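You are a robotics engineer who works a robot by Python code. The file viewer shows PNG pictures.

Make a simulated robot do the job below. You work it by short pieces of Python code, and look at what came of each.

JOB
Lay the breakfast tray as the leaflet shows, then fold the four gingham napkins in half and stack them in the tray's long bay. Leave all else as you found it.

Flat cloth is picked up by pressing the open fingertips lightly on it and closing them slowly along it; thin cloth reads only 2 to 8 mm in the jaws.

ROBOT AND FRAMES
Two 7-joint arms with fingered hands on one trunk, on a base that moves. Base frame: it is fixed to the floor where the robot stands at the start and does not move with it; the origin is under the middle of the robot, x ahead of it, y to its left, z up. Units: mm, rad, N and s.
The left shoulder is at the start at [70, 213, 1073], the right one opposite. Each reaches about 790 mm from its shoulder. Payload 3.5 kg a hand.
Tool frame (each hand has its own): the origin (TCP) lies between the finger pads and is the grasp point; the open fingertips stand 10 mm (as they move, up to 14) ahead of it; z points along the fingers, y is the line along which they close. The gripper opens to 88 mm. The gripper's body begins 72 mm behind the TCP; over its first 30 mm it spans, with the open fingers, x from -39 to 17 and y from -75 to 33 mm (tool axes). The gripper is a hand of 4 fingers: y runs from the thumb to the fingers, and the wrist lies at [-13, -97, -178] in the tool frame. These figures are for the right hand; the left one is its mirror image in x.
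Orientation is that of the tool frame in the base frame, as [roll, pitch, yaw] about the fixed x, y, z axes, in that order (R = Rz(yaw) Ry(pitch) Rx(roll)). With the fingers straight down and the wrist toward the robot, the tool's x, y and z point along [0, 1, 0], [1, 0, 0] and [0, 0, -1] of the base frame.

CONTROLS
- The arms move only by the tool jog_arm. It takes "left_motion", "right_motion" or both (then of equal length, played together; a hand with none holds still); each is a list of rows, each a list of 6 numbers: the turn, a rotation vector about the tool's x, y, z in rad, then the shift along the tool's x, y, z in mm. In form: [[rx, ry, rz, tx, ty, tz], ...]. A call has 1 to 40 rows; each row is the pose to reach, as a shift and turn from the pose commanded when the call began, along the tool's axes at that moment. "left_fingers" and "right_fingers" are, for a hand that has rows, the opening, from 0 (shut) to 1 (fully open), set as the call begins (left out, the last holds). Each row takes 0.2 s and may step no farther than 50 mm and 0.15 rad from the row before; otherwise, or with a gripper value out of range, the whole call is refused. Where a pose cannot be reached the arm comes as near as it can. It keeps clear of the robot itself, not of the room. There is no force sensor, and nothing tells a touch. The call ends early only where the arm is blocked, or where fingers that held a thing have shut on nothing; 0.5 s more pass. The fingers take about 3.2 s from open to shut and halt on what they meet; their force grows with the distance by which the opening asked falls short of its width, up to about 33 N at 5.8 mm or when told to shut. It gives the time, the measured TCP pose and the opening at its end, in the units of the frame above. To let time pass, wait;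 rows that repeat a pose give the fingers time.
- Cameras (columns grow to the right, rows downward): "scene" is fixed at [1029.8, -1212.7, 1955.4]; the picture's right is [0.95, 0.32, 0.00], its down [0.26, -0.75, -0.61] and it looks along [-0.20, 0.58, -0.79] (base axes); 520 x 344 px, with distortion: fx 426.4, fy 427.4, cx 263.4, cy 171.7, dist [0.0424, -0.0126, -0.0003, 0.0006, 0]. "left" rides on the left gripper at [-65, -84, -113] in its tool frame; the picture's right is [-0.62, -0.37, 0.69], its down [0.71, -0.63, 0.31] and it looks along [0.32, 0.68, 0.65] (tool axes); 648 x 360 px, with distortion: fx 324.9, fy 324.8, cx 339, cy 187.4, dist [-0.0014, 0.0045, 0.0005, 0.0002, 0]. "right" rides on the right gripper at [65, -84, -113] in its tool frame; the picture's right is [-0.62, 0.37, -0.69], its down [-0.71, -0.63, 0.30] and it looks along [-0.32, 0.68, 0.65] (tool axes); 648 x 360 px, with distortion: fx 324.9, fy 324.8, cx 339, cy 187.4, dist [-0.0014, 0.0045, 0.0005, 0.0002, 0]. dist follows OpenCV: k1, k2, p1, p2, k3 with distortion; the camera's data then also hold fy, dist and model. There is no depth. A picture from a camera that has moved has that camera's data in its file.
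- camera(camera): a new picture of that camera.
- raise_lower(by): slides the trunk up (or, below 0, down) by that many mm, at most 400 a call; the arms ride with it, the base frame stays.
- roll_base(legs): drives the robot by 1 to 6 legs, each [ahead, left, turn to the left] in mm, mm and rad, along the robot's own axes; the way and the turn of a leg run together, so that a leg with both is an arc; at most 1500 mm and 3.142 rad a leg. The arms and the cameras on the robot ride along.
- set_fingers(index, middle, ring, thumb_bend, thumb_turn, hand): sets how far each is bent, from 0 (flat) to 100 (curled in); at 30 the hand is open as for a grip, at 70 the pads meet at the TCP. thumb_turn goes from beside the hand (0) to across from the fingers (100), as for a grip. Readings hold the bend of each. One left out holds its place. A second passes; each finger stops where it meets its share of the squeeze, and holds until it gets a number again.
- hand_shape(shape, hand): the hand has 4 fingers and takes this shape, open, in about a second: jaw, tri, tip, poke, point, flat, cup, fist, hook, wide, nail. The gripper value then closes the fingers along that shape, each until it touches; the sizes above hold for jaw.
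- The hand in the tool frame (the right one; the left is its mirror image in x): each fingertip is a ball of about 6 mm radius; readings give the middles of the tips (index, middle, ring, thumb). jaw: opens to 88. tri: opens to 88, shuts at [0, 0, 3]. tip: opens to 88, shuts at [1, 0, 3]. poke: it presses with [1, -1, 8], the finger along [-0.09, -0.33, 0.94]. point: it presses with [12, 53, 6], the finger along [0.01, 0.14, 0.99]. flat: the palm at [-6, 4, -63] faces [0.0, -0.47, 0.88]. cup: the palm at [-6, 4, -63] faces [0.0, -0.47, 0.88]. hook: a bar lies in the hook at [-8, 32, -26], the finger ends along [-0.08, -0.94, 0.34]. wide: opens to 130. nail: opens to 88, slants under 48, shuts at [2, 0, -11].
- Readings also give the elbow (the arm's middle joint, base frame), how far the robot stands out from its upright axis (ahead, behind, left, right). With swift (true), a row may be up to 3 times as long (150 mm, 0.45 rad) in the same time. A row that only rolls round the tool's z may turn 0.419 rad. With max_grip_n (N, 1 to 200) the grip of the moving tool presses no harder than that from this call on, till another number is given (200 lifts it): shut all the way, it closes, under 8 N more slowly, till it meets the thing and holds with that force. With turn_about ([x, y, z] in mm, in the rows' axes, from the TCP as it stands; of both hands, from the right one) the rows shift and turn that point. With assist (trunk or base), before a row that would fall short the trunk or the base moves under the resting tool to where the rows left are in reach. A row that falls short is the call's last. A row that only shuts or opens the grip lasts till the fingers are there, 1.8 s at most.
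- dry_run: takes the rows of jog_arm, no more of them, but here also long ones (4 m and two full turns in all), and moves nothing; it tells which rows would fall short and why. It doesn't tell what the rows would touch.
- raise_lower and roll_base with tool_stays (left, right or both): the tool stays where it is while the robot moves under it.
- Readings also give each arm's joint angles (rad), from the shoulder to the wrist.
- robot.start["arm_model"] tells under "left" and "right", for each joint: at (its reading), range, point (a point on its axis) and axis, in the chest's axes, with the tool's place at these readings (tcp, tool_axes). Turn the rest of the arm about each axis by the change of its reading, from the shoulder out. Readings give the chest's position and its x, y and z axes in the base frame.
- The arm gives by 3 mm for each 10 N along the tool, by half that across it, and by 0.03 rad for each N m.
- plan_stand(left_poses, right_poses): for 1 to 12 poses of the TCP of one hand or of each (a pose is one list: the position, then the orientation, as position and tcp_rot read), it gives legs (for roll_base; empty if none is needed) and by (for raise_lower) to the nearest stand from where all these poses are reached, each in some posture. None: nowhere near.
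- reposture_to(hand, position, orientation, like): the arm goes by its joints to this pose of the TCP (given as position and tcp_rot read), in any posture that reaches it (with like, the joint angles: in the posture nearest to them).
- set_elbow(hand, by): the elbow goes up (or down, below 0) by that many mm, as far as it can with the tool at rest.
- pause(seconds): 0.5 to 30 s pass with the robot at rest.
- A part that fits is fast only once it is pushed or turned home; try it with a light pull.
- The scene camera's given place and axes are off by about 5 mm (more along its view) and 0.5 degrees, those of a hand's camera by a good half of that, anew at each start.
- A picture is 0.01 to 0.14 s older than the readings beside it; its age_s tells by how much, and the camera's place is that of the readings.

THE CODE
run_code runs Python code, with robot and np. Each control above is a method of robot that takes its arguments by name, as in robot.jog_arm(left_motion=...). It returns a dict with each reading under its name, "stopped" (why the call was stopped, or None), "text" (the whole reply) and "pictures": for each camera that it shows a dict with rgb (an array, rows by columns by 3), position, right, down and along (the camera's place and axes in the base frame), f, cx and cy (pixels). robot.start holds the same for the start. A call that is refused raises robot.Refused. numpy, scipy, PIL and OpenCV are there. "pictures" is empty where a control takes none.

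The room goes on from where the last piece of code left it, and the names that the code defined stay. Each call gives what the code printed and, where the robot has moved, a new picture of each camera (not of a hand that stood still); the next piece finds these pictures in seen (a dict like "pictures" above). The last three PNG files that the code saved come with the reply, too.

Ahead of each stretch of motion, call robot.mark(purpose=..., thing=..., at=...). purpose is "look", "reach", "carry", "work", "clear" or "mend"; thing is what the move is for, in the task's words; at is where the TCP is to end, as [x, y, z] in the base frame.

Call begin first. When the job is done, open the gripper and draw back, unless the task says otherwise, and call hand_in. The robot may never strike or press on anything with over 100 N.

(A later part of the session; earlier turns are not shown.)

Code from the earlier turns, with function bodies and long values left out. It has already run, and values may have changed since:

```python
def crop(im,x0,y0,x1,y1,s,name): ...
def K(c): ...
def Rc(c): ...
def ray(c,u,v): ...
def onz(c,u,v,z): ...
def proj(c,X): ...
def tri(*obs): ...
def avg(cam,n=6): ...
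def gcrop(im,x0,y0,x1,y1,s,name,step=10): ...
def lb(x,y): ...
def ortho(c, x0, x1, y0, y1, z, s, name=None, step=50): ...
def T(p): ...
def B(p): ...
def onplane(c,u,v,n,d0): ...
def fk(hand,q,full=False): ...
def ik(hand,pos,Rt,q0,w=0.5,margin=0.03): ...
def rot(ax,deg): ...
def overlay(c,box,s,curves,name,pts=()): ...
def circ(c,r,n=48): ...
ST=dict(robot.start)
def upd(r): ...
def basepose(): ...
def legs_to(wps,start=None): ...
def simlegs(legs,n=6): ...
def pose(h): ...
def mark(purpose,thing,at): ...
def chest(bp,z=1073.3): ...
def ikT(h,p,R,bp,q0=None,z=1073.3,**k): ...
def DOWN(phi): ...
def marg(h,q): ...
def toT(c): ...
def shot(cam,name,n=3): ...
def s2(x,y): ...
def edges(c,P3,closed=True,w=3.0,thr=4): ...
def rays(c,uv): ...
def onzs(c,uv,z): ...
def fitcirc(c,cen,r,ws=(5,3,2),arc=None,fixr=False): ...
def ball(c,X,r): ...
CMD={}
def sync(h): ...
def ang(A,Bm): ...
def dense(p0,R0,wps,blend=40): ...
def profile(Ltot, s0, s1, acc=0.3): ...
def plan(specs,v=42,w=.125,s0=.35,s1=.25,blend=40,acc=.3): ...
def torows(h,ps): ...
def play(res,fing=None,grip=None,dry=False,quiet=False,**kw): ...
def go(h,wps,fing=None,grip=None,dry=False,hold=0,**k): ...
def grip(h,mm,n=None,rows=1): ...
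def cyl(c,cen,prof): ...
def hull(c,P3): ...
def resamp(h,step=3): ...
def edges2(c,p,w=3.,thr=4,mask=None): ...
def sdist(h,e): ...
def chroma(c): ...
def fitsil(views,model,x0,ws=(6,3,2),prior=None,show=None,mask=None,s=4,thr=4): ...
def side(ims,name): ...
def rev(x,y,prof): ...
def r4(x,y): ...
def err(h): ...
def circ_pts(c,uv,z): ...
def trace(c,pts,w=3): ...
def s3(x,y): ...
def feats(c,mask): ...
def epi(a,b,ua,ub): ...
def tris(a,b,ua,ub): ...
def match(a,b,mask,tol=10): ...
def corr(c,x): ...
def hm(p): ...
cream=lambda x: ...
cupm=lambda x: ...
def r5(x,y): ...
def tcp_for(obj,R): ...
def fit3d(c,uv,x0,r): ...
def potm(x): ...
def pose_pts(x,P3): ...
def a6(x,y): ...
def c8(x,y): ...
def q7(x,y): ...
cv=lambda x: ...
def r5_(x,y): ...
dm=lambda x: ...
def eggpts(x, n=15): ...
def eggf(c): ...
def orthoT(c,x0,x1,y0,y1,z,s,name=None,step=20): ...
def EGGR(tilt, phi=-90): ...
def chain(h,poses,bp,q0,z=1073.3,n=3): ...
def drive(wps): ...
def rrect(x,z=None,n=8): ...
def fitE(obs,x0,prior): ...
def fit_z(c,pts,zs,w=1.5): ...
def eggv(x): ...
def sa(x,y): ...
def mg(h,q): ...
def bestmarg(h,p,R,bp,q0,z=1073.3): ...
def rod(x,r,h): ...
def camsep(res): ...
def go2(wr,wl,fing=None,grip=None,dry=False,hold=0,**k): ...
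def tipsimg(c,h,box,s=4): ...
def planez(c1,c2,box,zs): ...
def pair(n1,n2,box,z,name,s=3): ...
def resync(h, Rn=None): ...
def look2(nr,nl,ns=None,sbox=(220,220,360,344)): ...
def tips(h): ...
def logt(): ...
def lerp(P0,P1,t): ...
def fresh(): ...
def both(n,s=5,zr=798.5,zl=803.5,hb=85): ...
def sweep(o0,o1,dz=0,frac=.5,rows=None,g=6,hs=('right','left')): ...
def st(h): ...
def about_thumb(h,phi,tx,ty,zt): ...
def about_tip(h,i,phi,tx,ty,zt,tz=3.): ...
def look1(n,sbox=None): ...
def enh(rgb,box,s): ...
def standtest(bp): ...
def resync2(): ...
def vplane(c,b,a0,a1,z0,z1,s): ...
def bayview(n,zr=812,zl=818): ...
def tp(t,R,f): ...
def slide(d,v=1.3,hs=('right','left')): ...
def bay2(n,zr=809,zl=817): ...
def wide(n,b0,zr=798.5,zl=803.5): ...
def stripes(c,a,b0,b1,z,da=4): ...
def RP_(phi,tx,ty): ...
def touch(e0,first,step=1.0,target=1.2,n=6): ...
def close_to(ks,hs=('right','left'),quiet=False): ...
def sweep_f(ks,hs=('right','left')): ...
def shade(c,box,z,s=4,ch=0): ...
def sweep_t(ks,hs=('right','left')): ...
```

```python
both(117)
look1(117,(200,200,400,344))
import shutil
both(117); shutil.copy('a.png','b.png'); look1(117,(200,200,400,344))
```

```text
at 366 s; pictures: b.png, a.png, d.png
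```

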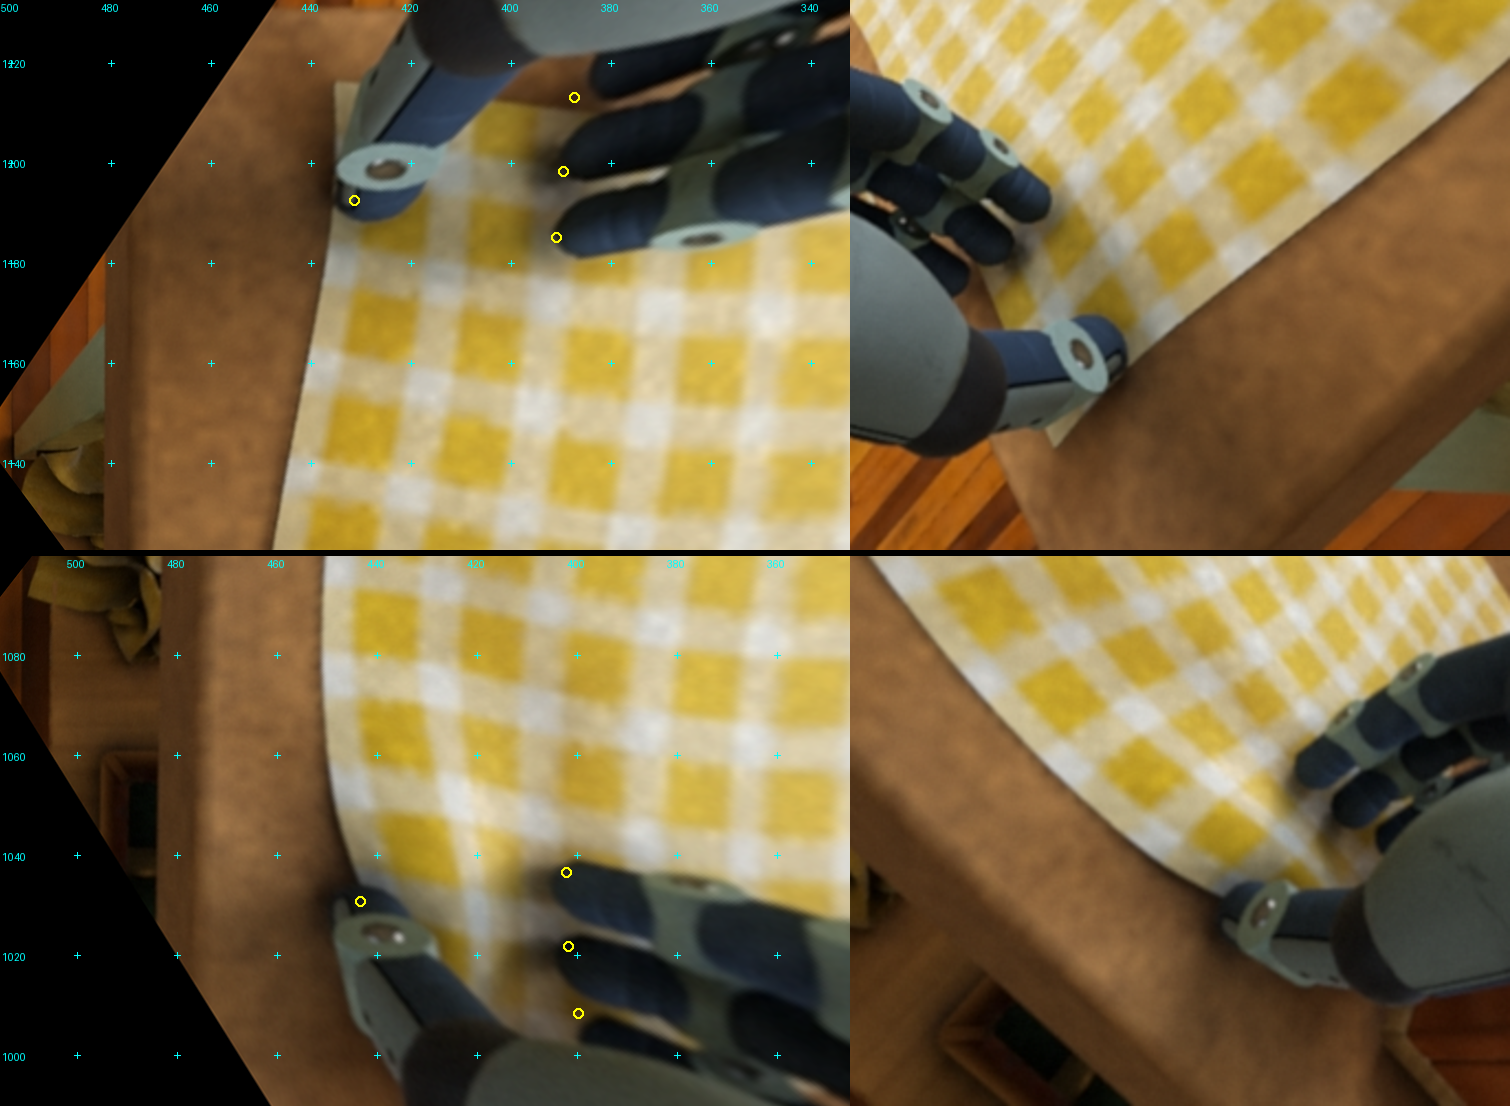

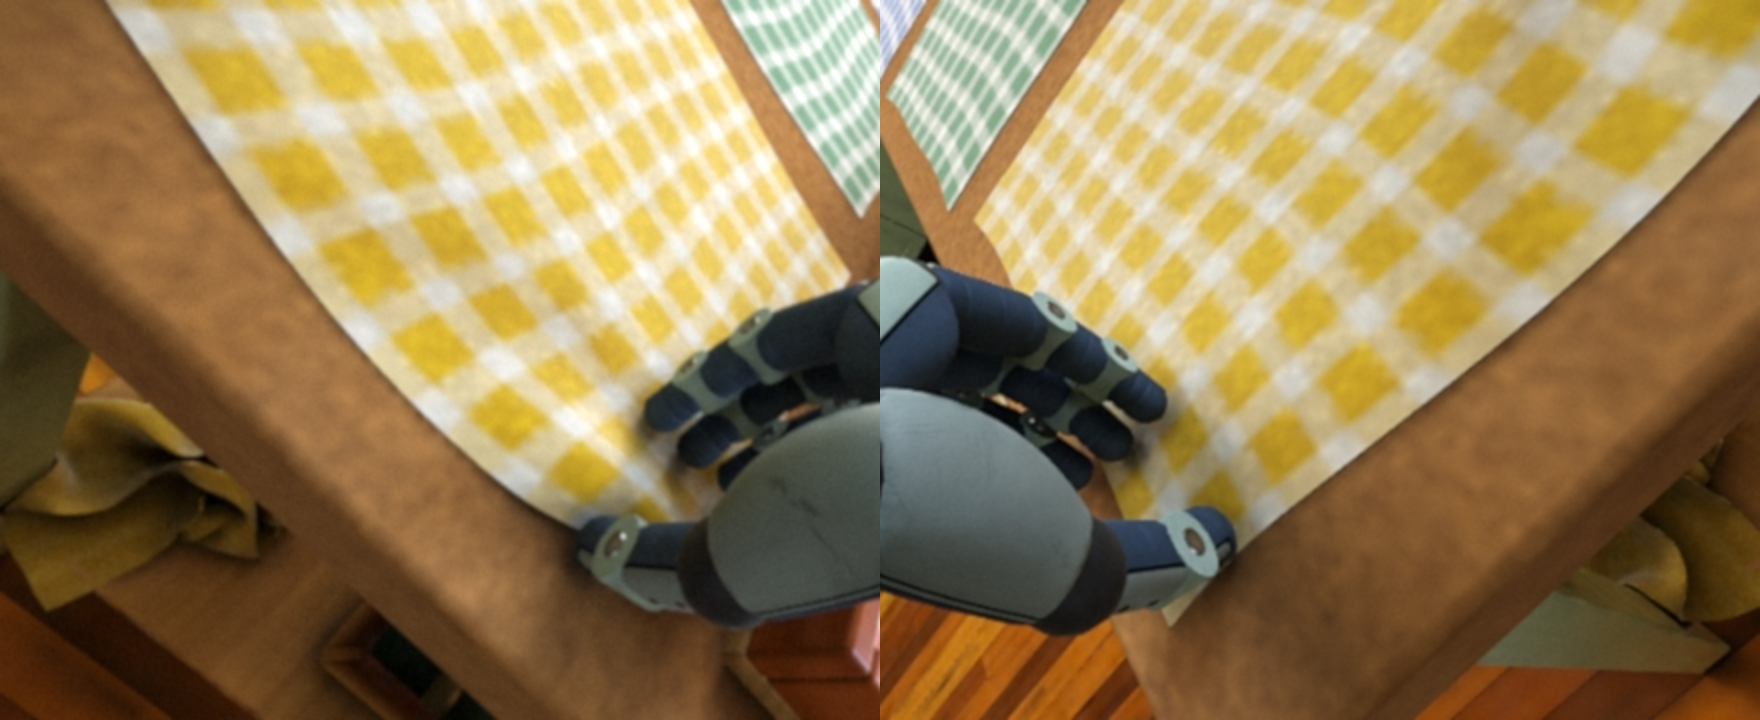

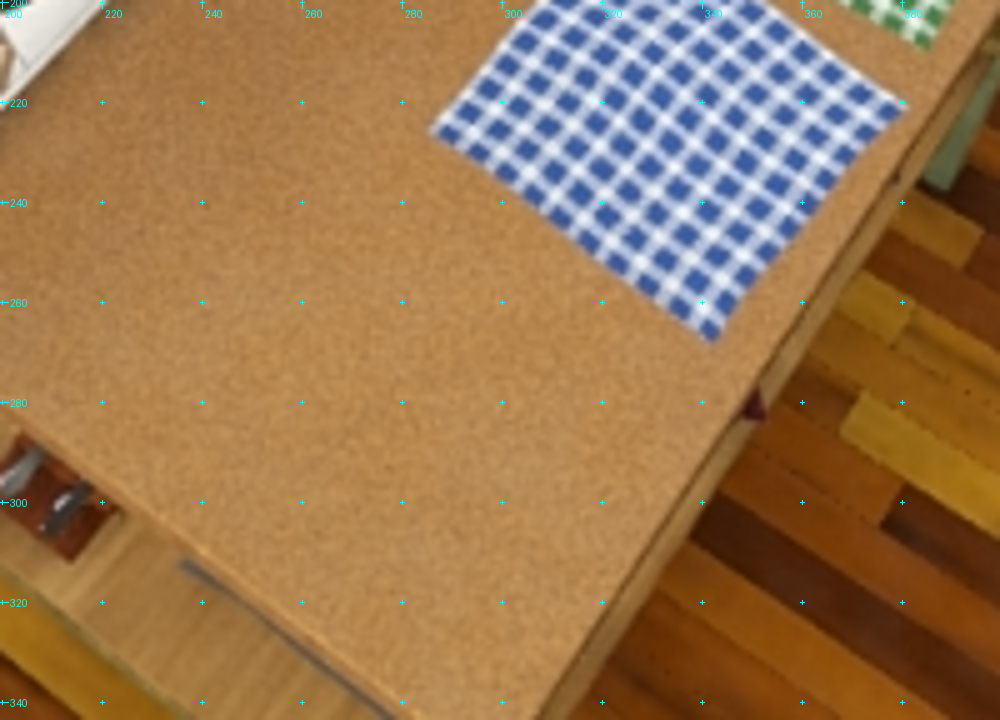

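```python
mark('work','yellow napkin',CMD['right'][0])
# right: ease the load by 0.7 mm; left: tilt about the middle fingertip to lift the thumb
h='left'
zt=(CMD[h][0]+CMD[h][1]@np.array([*ST[h+'_fingertips'][1][:2],3.]))[2]
print(zt, ST['left_fingertips'], ST['right_fingertips'])
pl=about_tip('left',1,-96,3.0,-0.3,zt)
pr=(CMD['right'][0]+[0,0,0.7],RP_(-87,-0.7,0.6))
play({'right':[pr,pr],'left':[(0.5*(pl[0]+CMD['left'][0]),RP_(-96,1.25,-0.3)),pl]})
st('right');st('left')
upd(robot.set_fingers(thumb_bend=54,hand='left'));st('left')
sweep_t([68,70],('right',))
sweep_f([53,56],('right',))
both(118)
```

```text
808.1926640430248 [[-4.9, 26.8, 2.9], [8.4, 27.1, 2.9], [23.2, 27.9, 0.2], [-1.5, -14.1, 2.5]] [[5.0, 28.5, 4.5], [-9.8, 28.2, 2.9], [-23.2, 29.4, 0.2], [1.7, -12.8, 3.2]]
right t=366.8 at [1030.   430.3  810.2] err [-1.5  1.  -0.4] rot err mrad [1.4 3.6 7. ] open 25.8
left t=366.8 at [1192.4  416.4  811.8] err [-1.9  0.9 -0.9] rot err mrad [3.4 1.4 8.9] open 25.0
right bend [50.0, 50.0, 50.0, 66.0, 100.0] z 810.2 err [-1.5  1.  -0.4] rot [1.4 3.6 7. ] tipsz [806.  807.5 810.1 806.9] tips b [402.1 401.6 399.6 443.2]
left bend [51.0, 51.0, 51.0, 64.0, 100.0] z 811.8 err [-1.9  0.9 -0.9] rot [3.4 1.4 8.9] tipsz [807.4 807.3 809.9 810.7] tips b [390.4 388.9 386.5 429.4]
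left bend [51.0, 51.0, 51.0, 53.0, 100.0] z 811.9 err [-2.   1.  -0.8] rot [2.4 1.5 8.9] tipsz [807.6 807.5 810.  811.3] tips b [390.5 388.9 386.6 441. ]
right bend [50.0, 50.0, 50.0, 68.0, 100.0] z 809.8 err [-1.3  0.6 -0.8] rot [-1.6  3.4  6.9] tipsz [806.3 807.2 809.8 807.9] tips b [403.5 401.1 399.2 438.3]
right bend [50.0, 50.0, 50.0, 64.0, 100.0] z 809.7 err [-1.3  0.7 -0.9] rot [-1.6  3.4  6.9] tipsz [806.2 807.1 809.7 809. ] tips b [403.6 401.2 399.3 438.4]
right bend [52.0, 53.0, 53.0, 72.0, 100.0] z 809.8 err [-1.1  0.3 -0.8] rot [-3.6  3.3  6.9] tipsz [806.2 807.  809.7 807.8] tips b [404.6 404.1 403.4 435.4]
right bend [54.0, 56.0, 56.0, 69.0, 100.0] z 810.0 err [-0.9 -0.  -0.6] rot [-3.6  3.3  6.9] tipsz [806.4 807.7 810.6 807.7] tips b [406.2 407.5 405.7 436.1]
at 373 s; pictures: scene, right, left, a.png
```

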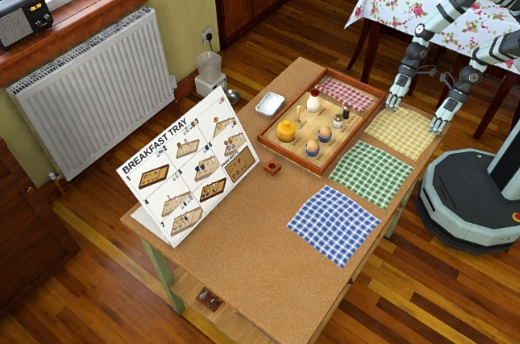

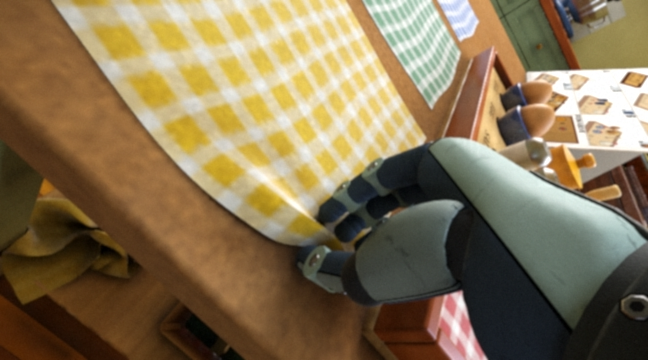

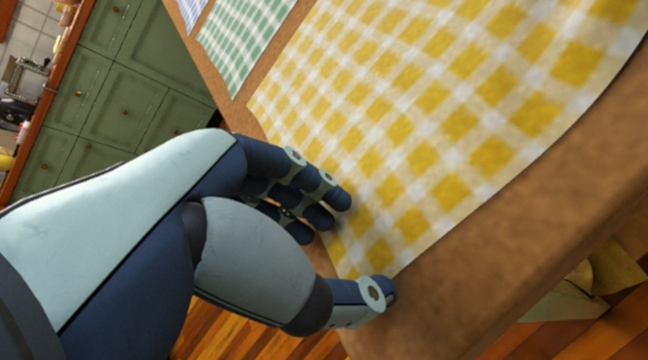

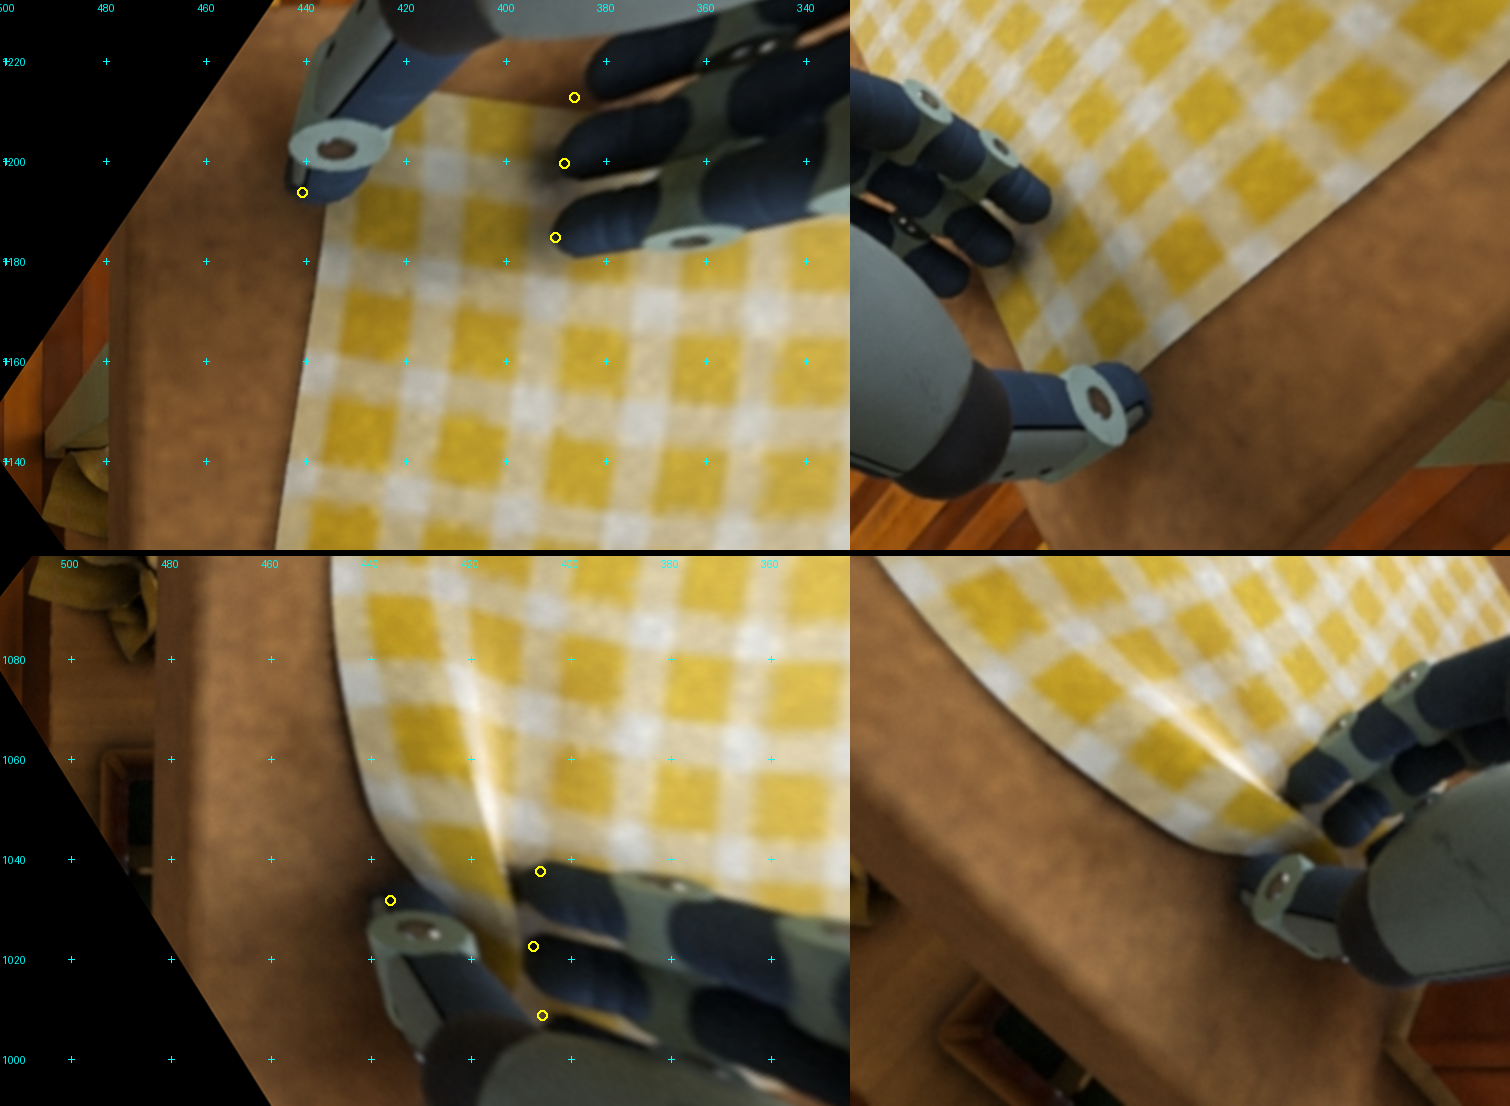

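```python
upd(robot.set_fingers(thumb_bend=50,hand='left'))
pl=about_tip('left',1,-96,0.1,-0.3,808.19)
play({'left':[(0.5*(pl[0]+CMD['left'][0]),RP_(-96,1.5,-0.3)),pl]})
st('left')
for kf,kt in ((59,53),(62,56),(65,58),(68,60)):
    sweep_f([kf],('right',)); sweep_t([kt],('left',))
both(119)
```

```text
left t=374.9 at [1192.4  416.2  810.6] err [-1.9  0.6 -0.7] rot err mrad [ 3.8 -0.6 11.1] open 41.1
left bend [51.0, 52.0, 51.0, 50.0, 100.0] z 810.6 err [-1.9  0.6 -0.7] rot [ 3.8 -0.6 11.1] tipsz [807.6 807.6 810.1 809.1] tips b [390.  389.  386.3 445.9]
right bend [56.0, 59.0, 59.0, 69.0, 100.0] z 810.3 err [-1.  -0.5 -0.3] rot [-5.6  3.2  6.9] tipsz [806.4 807.4 810.4 806.9] tips b [408.7 410.5 409.9 435.8]
left bend [51.0, 51.0, 51.0, 53.0, 100.0] z 810.7 err [-1.8  0.7 -0.6] rot [ 5.8 -0.8  9.1] tipsz [807.6 807.7 810.2 808.8] tips b [390.2 389.2 386.4 442.4]
right bend [60.0, 62.0, 62.0, 71.0, 100.0] z 809.8 err [-0.9  0.2 -0.8] rot [-1.5  1.4  6.9] tipsz [806.7 807.3 809.4 808. ] tips b [412.  413.8 413.4 434.9]
left bend [51.0, 51.0, 51.0, 54.0, 100.0] z 810.7 err [-1.9  0.9 -0.6] rot [ 3.8 -0.6  9.1] tipsz [807.7 807.7 810.2 809. ] tips b [390.4 389.3 386.6 438.6]
right bend [62.0, 65.0, 65.0, 72.0, 100.0] z 810.7 err [-0.8 -0.4  0.1] rot [-3.6  3.3  6.9] tipsz [806.6 807.3 809.8 807.1] tips b [417.2 416.1 415.  436. ]
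left bend [51.0, 51.0, 51.0, 55.0, 100.0] z 810.7 err [-1.8  0.7 -0.6] rot [ 3.8 -0.6  9.1] tipsz [807.7 807.7 810.2 809. ] tips b [390.2 389.2 386.4 438.4]
right bend [65.0, 68.0, 68.0, 69.0, 100.0] z 810.4 err [-0.8 -0.3 -0.2] rot [-3.6  3.3  6.9] tipsz [806.6 807.9 810.7 808.5] tips b [418.4 419.6 419.6 435.9]
left bend [51.0, 51.0, 51.0, 55.0, 100.0] z 810.7 err [-1.8  0.7 -0.6] rot [ 4.8 -0.7  9.1] tipsz [807.6 807.7 810.2 808.9] tips b [390.2 389.2 386.4 434.3]
at 384 s; pictures: scene, right, left, a.png
```

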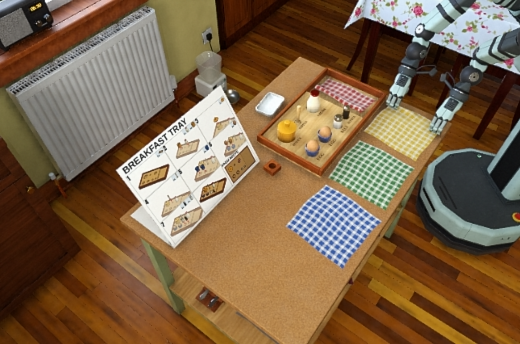

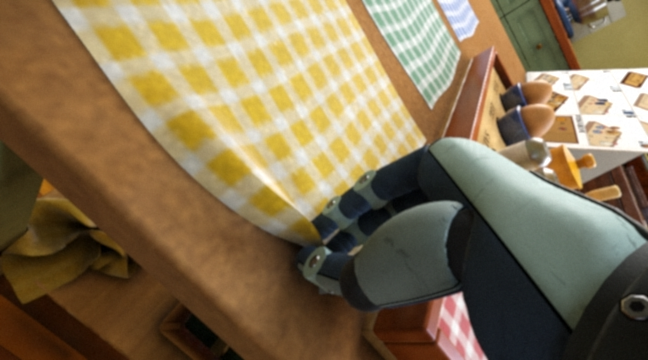

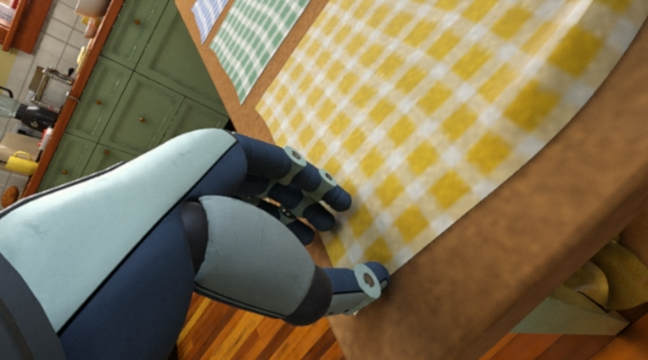

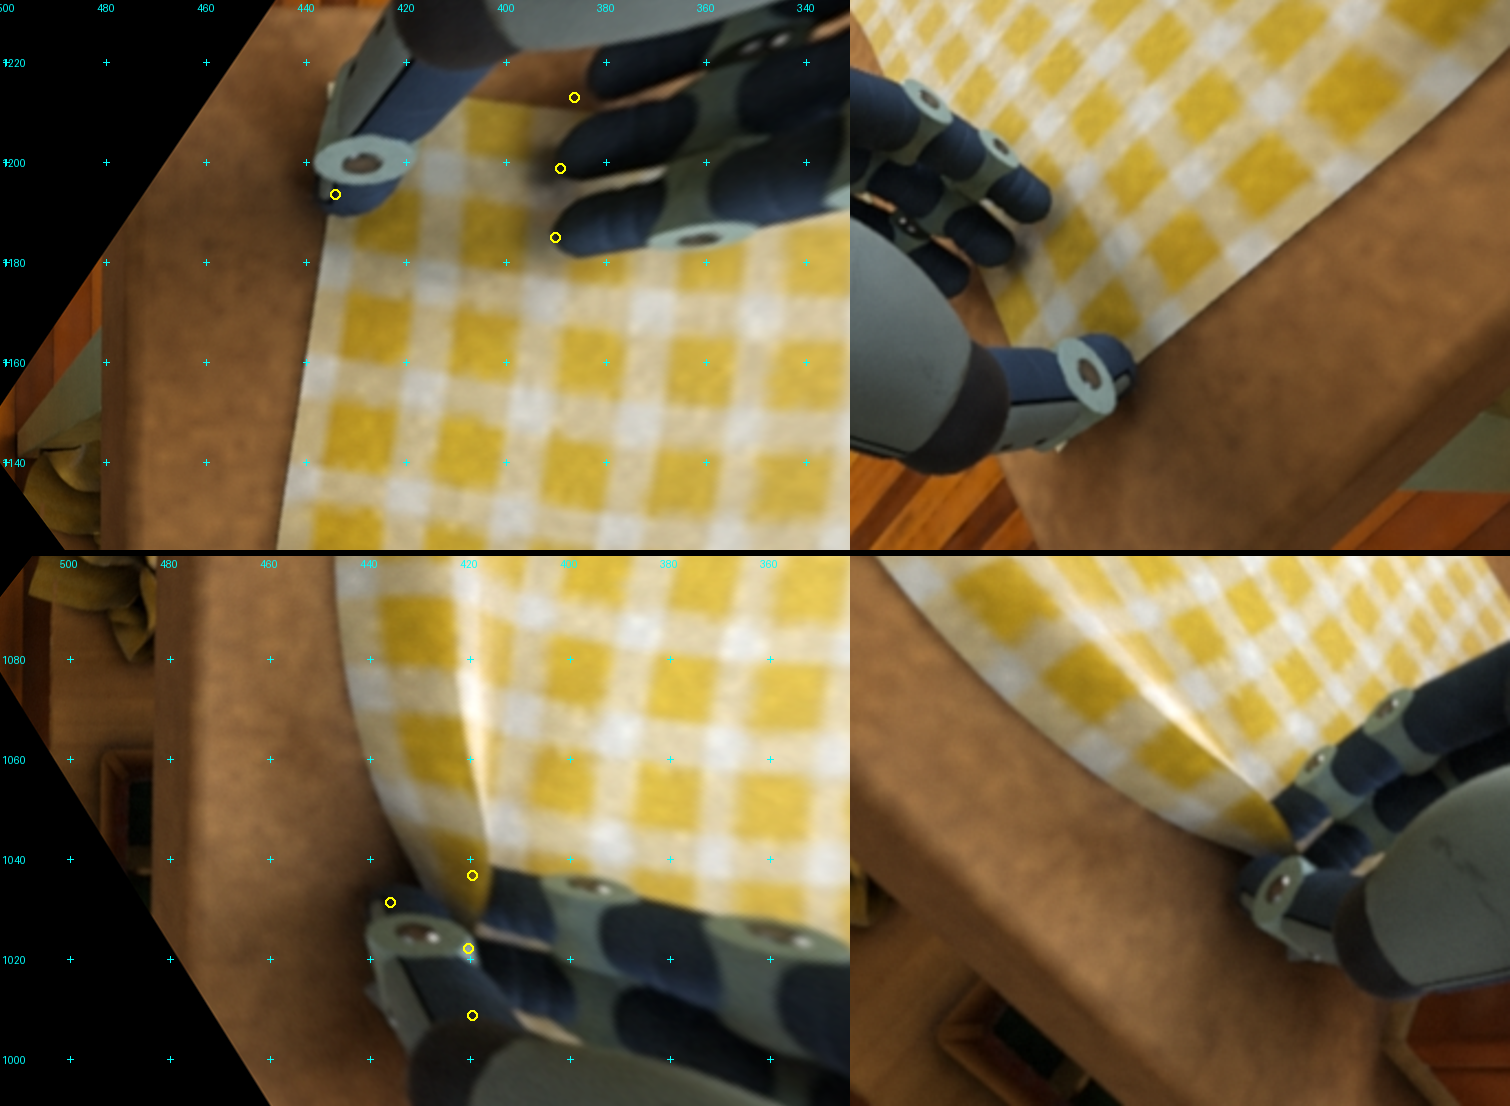

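```python
pl=about_tip('left',1,-96,-1.1,-0.3,808.35)
play({'left':[pl]})
st('left')
sweep_t([61,62,63,64,65],('left',))
both(120)
```

```text
left t=384.2 at [1192.4  416.7  810.5] err [-1.9  1.  -0.4] rot err mrad [ 6.5 -0.9  9.2] open 30.6
left bend [51.0, 51.0, 51.0, 56.0, 100.0] z 810.5 err [-1.9  1.  -0.4] rot [ 6.5 -0.9  9.2] tipsz [808.  808.  810.5 808.4] tips b [390.5 389.5 386.8 434.7]
left bend [51.0, 51.0, 51.0, 56.0, 100.0] z 810.5 err [-1.8  1.  -0.4] rot [ 6.5 -0.9  9.2] tipsz [808.  808.  810.5 808.4] tips b [390.5 389.5 386.8 434.7]
left bend [51.0, 51.0, 51.0, 56.0, 100.0] z 810.5 err [-1.8  1.3 -0.4] rot [ 8.5 -1.1  9.2] tipsz [807.9 807.9 810.5 807.8] tips b [390.8 389.7 387.  433.6]
left bend [51.0, 51.0, 51.0, 59.0, 100.0] z 810.9 err [-2.   1.5  0. ] rot [ 8.5 -1.1  9.2] tipsz [808.3 808.3 810.9 808.2] tips b [391.  390.  387.3 433.9]
left bend [51.0, 51.0, 51.0, 59.0, 100.0] z 810.9 err [-1.9  1.6  0. ] rot [ 8.5 -1.1  7.2] tipsz [808.3 808.3 810.9 808.2] tips b [391.2 390.1 387.3 434. ]
left bend [51.0, 51.0, 51.0, 64.0, 100.0] z 811.1 err [-1.9  1.9  0.2] rot [10.5 -1.3  7.2] tipsz [808.5 808.5 811.  807.8] tips b [391.4 390.3 387.6 433.7]
at 389 s; pictures: scene, a.png
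```

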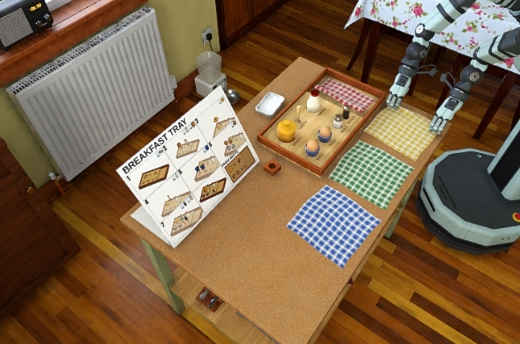

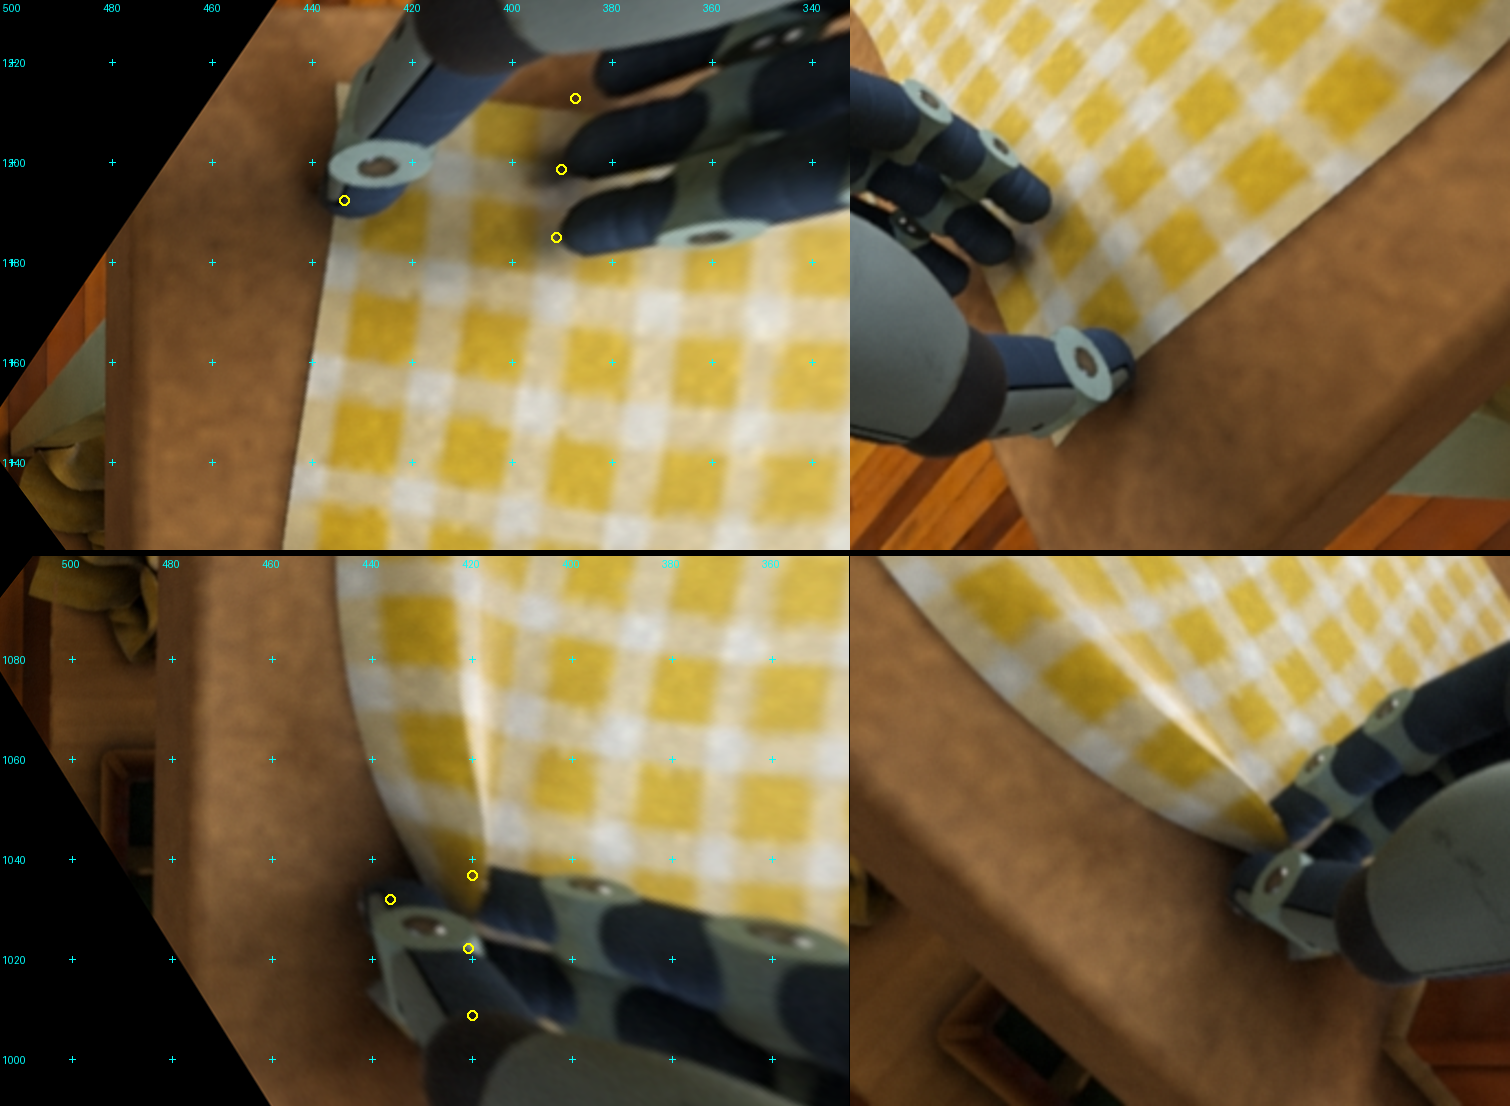

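```python
sweep_f([52,53,54,55,56,57],('left',))
both(121)
```

```text
left bend [52.0, 52.0, 52.0, 64.0, 100.0] z 811.1 err [-2.   1.7  0.2] rot [10.5 -1.3  7.2] tipsz [807.9 808.4 811.3 807.8] tips b [391.9 390.3 389.1 433.6]
left bend [53.0, 53.0, 53.0, 64.0, 100.0] z 811.1 err [-2.   1.7  0.2] rot [10.5 -1.3  7.2] tipsz [808.  808.2 810.6 807.8] tips b [392.5 391.1 390.5 433.6]
left bend [54.0, 54.0, 54.0, 64.0, 100.0] z 811.1 err [-2.   1.7  0.2] rot [10.5 -1.3  7.2] tipsz [808.7 808.4 811.  807.8] tips b [394.  392.  391.  433.6]
left bend [55.0, 55.0, 55.0, 64.0, 100.0] z 811.1 err [-2.   1.7  0.2] rot [10.5 -1.3  7.2] tipsz [809.  808.6 810.7 807.5] tips b [396.5 393.8 392.7 433.8]
left bend [56.0, 56.0, 56.0, 64.0, 100.0] z 811.1 err [-2.   1.7  0.2] rot [10.5 -1.3  7.2] tipsz [808.6 807.7 811.4 807.5] tips b [397.1 394.7 392.9 433.8]
left bend [56.0, 56.0, 56.0, 64.0, 100.0] z 811.1 err [-2.   1.7  0.2] rot [10.5 -1.3  7.2] tipsz [808.6 807.7 811.4 807.5] tips b [397.1 394.7 392.9 433.8]
at 394 s; pictures: scene, left, a.png
```

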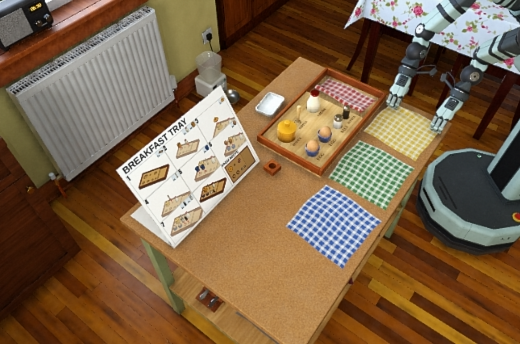

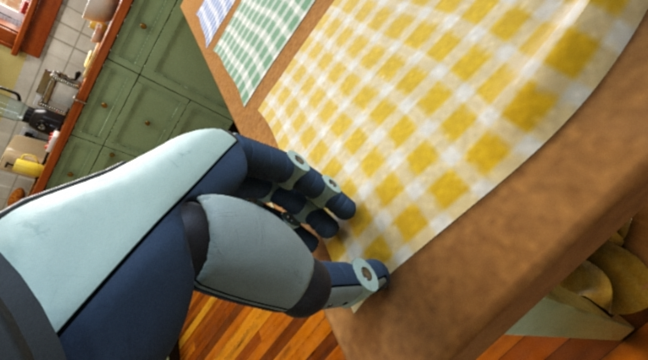

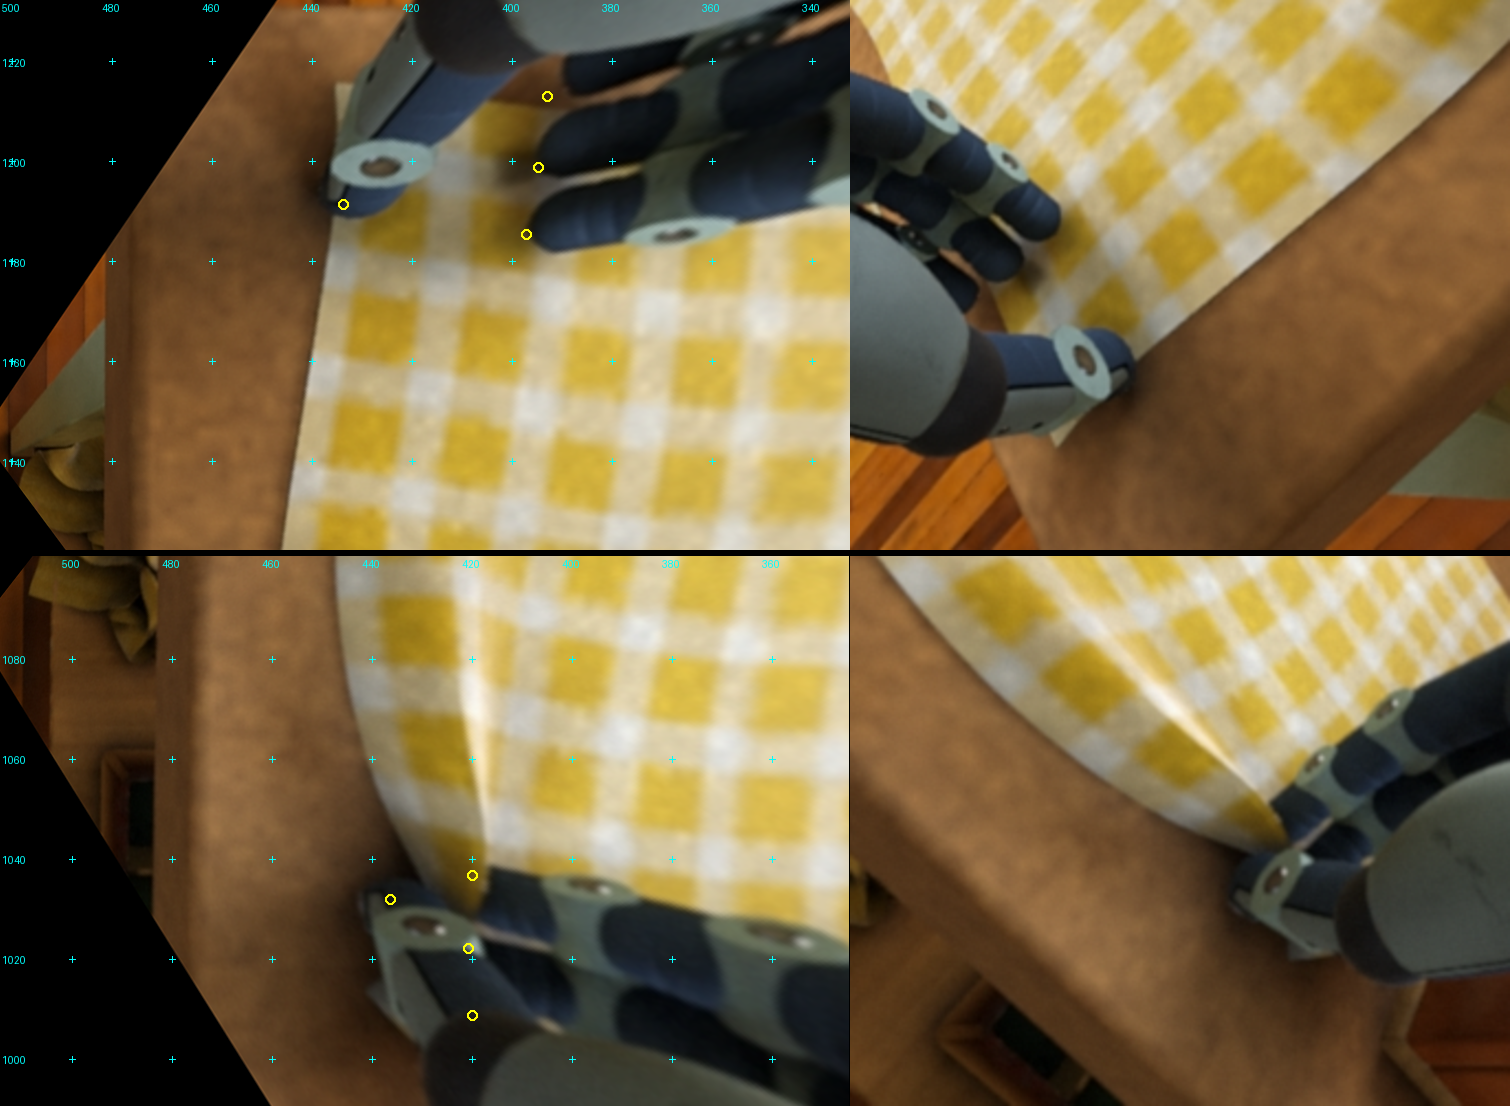

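```python
sweep_f([48],('left',))
h='left'
th=np.array(ST[h+'_fingertips'][3]);th[2]=3.
zt=(CMD[h][0]+CMD[h][1]@th)[2];print(zt)
pl=about_thumb('left',-96,-0.1,-0.3,zt+0.1)
play({'left':[pl]});st('left')
slide({'left':[0.6,6,0]},1.0);st('left')
both(122)
```

```text
left bend [48.0, 48.0, 48.0, 64.0, 100.0] z 811.1 err [-2.   1.8  0.2] rot [10.5 -1.3  7.2] tipsz [808.9 808.1 811.2 807.8] tips b [388.1 386.9 385.6 433.8]
807.5775584550167
left t=395.6 at [1192.5  417.3  810.8] err [-1.8  1.6  0.1] rot err mrad [ 8.3 -1.1  7.1] open 31.0
left bend [48.0, 49.0, 48.0, 64.0, 100.0] z 810.8 err [-1.8  1.6  0.1] rot [ 8.3 -1.1  7.1] tipsz [808.1 807.4 810.5 807.7] tips b [387.8 386.6 385.4 433.6]
left t=397.1 at [1193.4  421.2  810.8] err [-1.5 -0.5  0.1] rot err mrad [ 2.1 -0.5  7.2] open 27.8
left bend [48.0, 47.0, 48.0, 66.0, 100.0] z 810.8 err [-1.5 -0.5  0.1] rot [ 2.1 -0.5  7.2] tipsz [808.3 807.6 810.7 808.6] tips b [391.7 389.8 389.2 432.6]
at 397 s; pictures: scene, left, a.png
```

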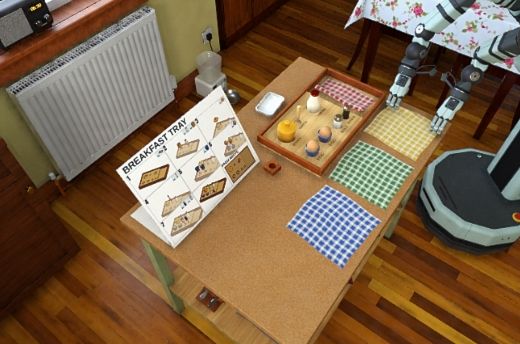

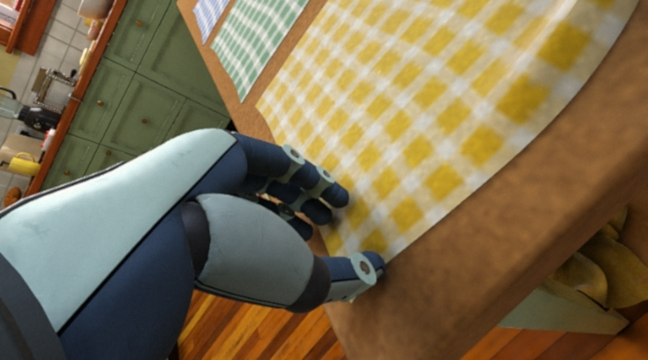

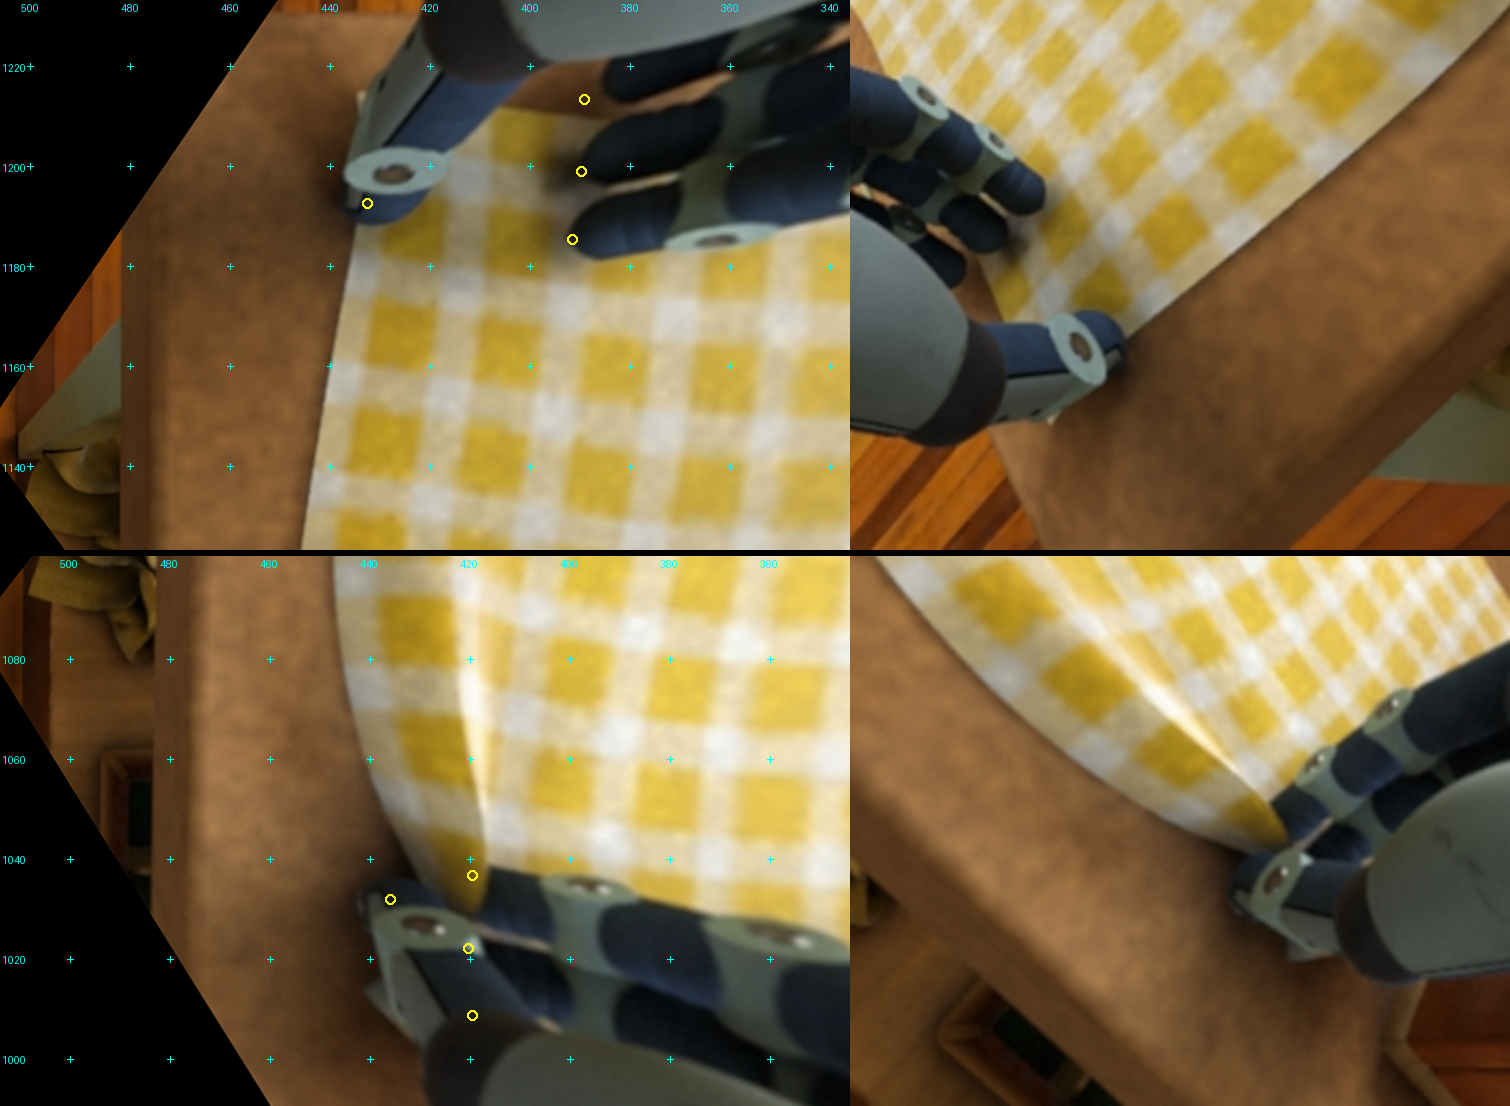

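```python
h='left'
pl=about_tip('left',1,-96,3.0,-0.3,808.3); pl=(pl[0]+[0,-1.5,0],pl[1])
pr=(CMD['right'][0]+[0,0,1.0],CMD['right'][1])
play({'right':[pr,pr],'left':[(0.5*(pl[0]+CMD['left'][0]),RP_(-96,1.5,-0.3)),pl]},grip=12)
upd(robot.set_fingers(index=73,middle=73,ring=73,thumb_bend=73,hand='right'));st('right')
upd(robot.set_fingers(thumb_bend=52,hand='left'));st('left')
p0,R0=CMD['right']
n=8
play({'right':[(p0+np.array([3*(i/n)**2,-10*(i/n)**1.5,32*i/n]),R0) for i in range(1,n+1)]})
both(123);shutil.copy('a.png','b.png');look1(123)
```

```text
right t=397.8 at [1030.6  429.3  810.3] err [-0.9 -0.  -1.3] rot err mrad [-0.6  3.4  6.9] open 2.4
left t=397.8 at [1193.   419.6  812.1] err [-1.8 -0.4 -0.8] rot err mrad [ 2.8 -4.5  8.9] open 27.8
right bend [70.0, 72.0, 73.0, 70.0, 100.0] z 810.0 err [-1.3  0.8 -1.6] rot [1.4 3.6 7. ] tipsz [807.5 809.9 814.3 806.8] tips b [424.3 426.6 428.4 437.5]
left bend [48.0, 48.0, 48.0, 52.0, 100.0] z 812.1 err [-2.  -0.2 -0.8] rot [ 2.8 -4.5  8.9] tipsz [807.9 807.3 810.4 810.6] tips b [390.4 388.7 387.9 446.8]
right t=401.5 at [1033.7  419.9  841.8] err [-0.8  0.6 -1.8] rot err mrad [1.4 3.6 9. ] open 0.0
at 402 s; pictures: scene, right, left, b.png, a.png
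```

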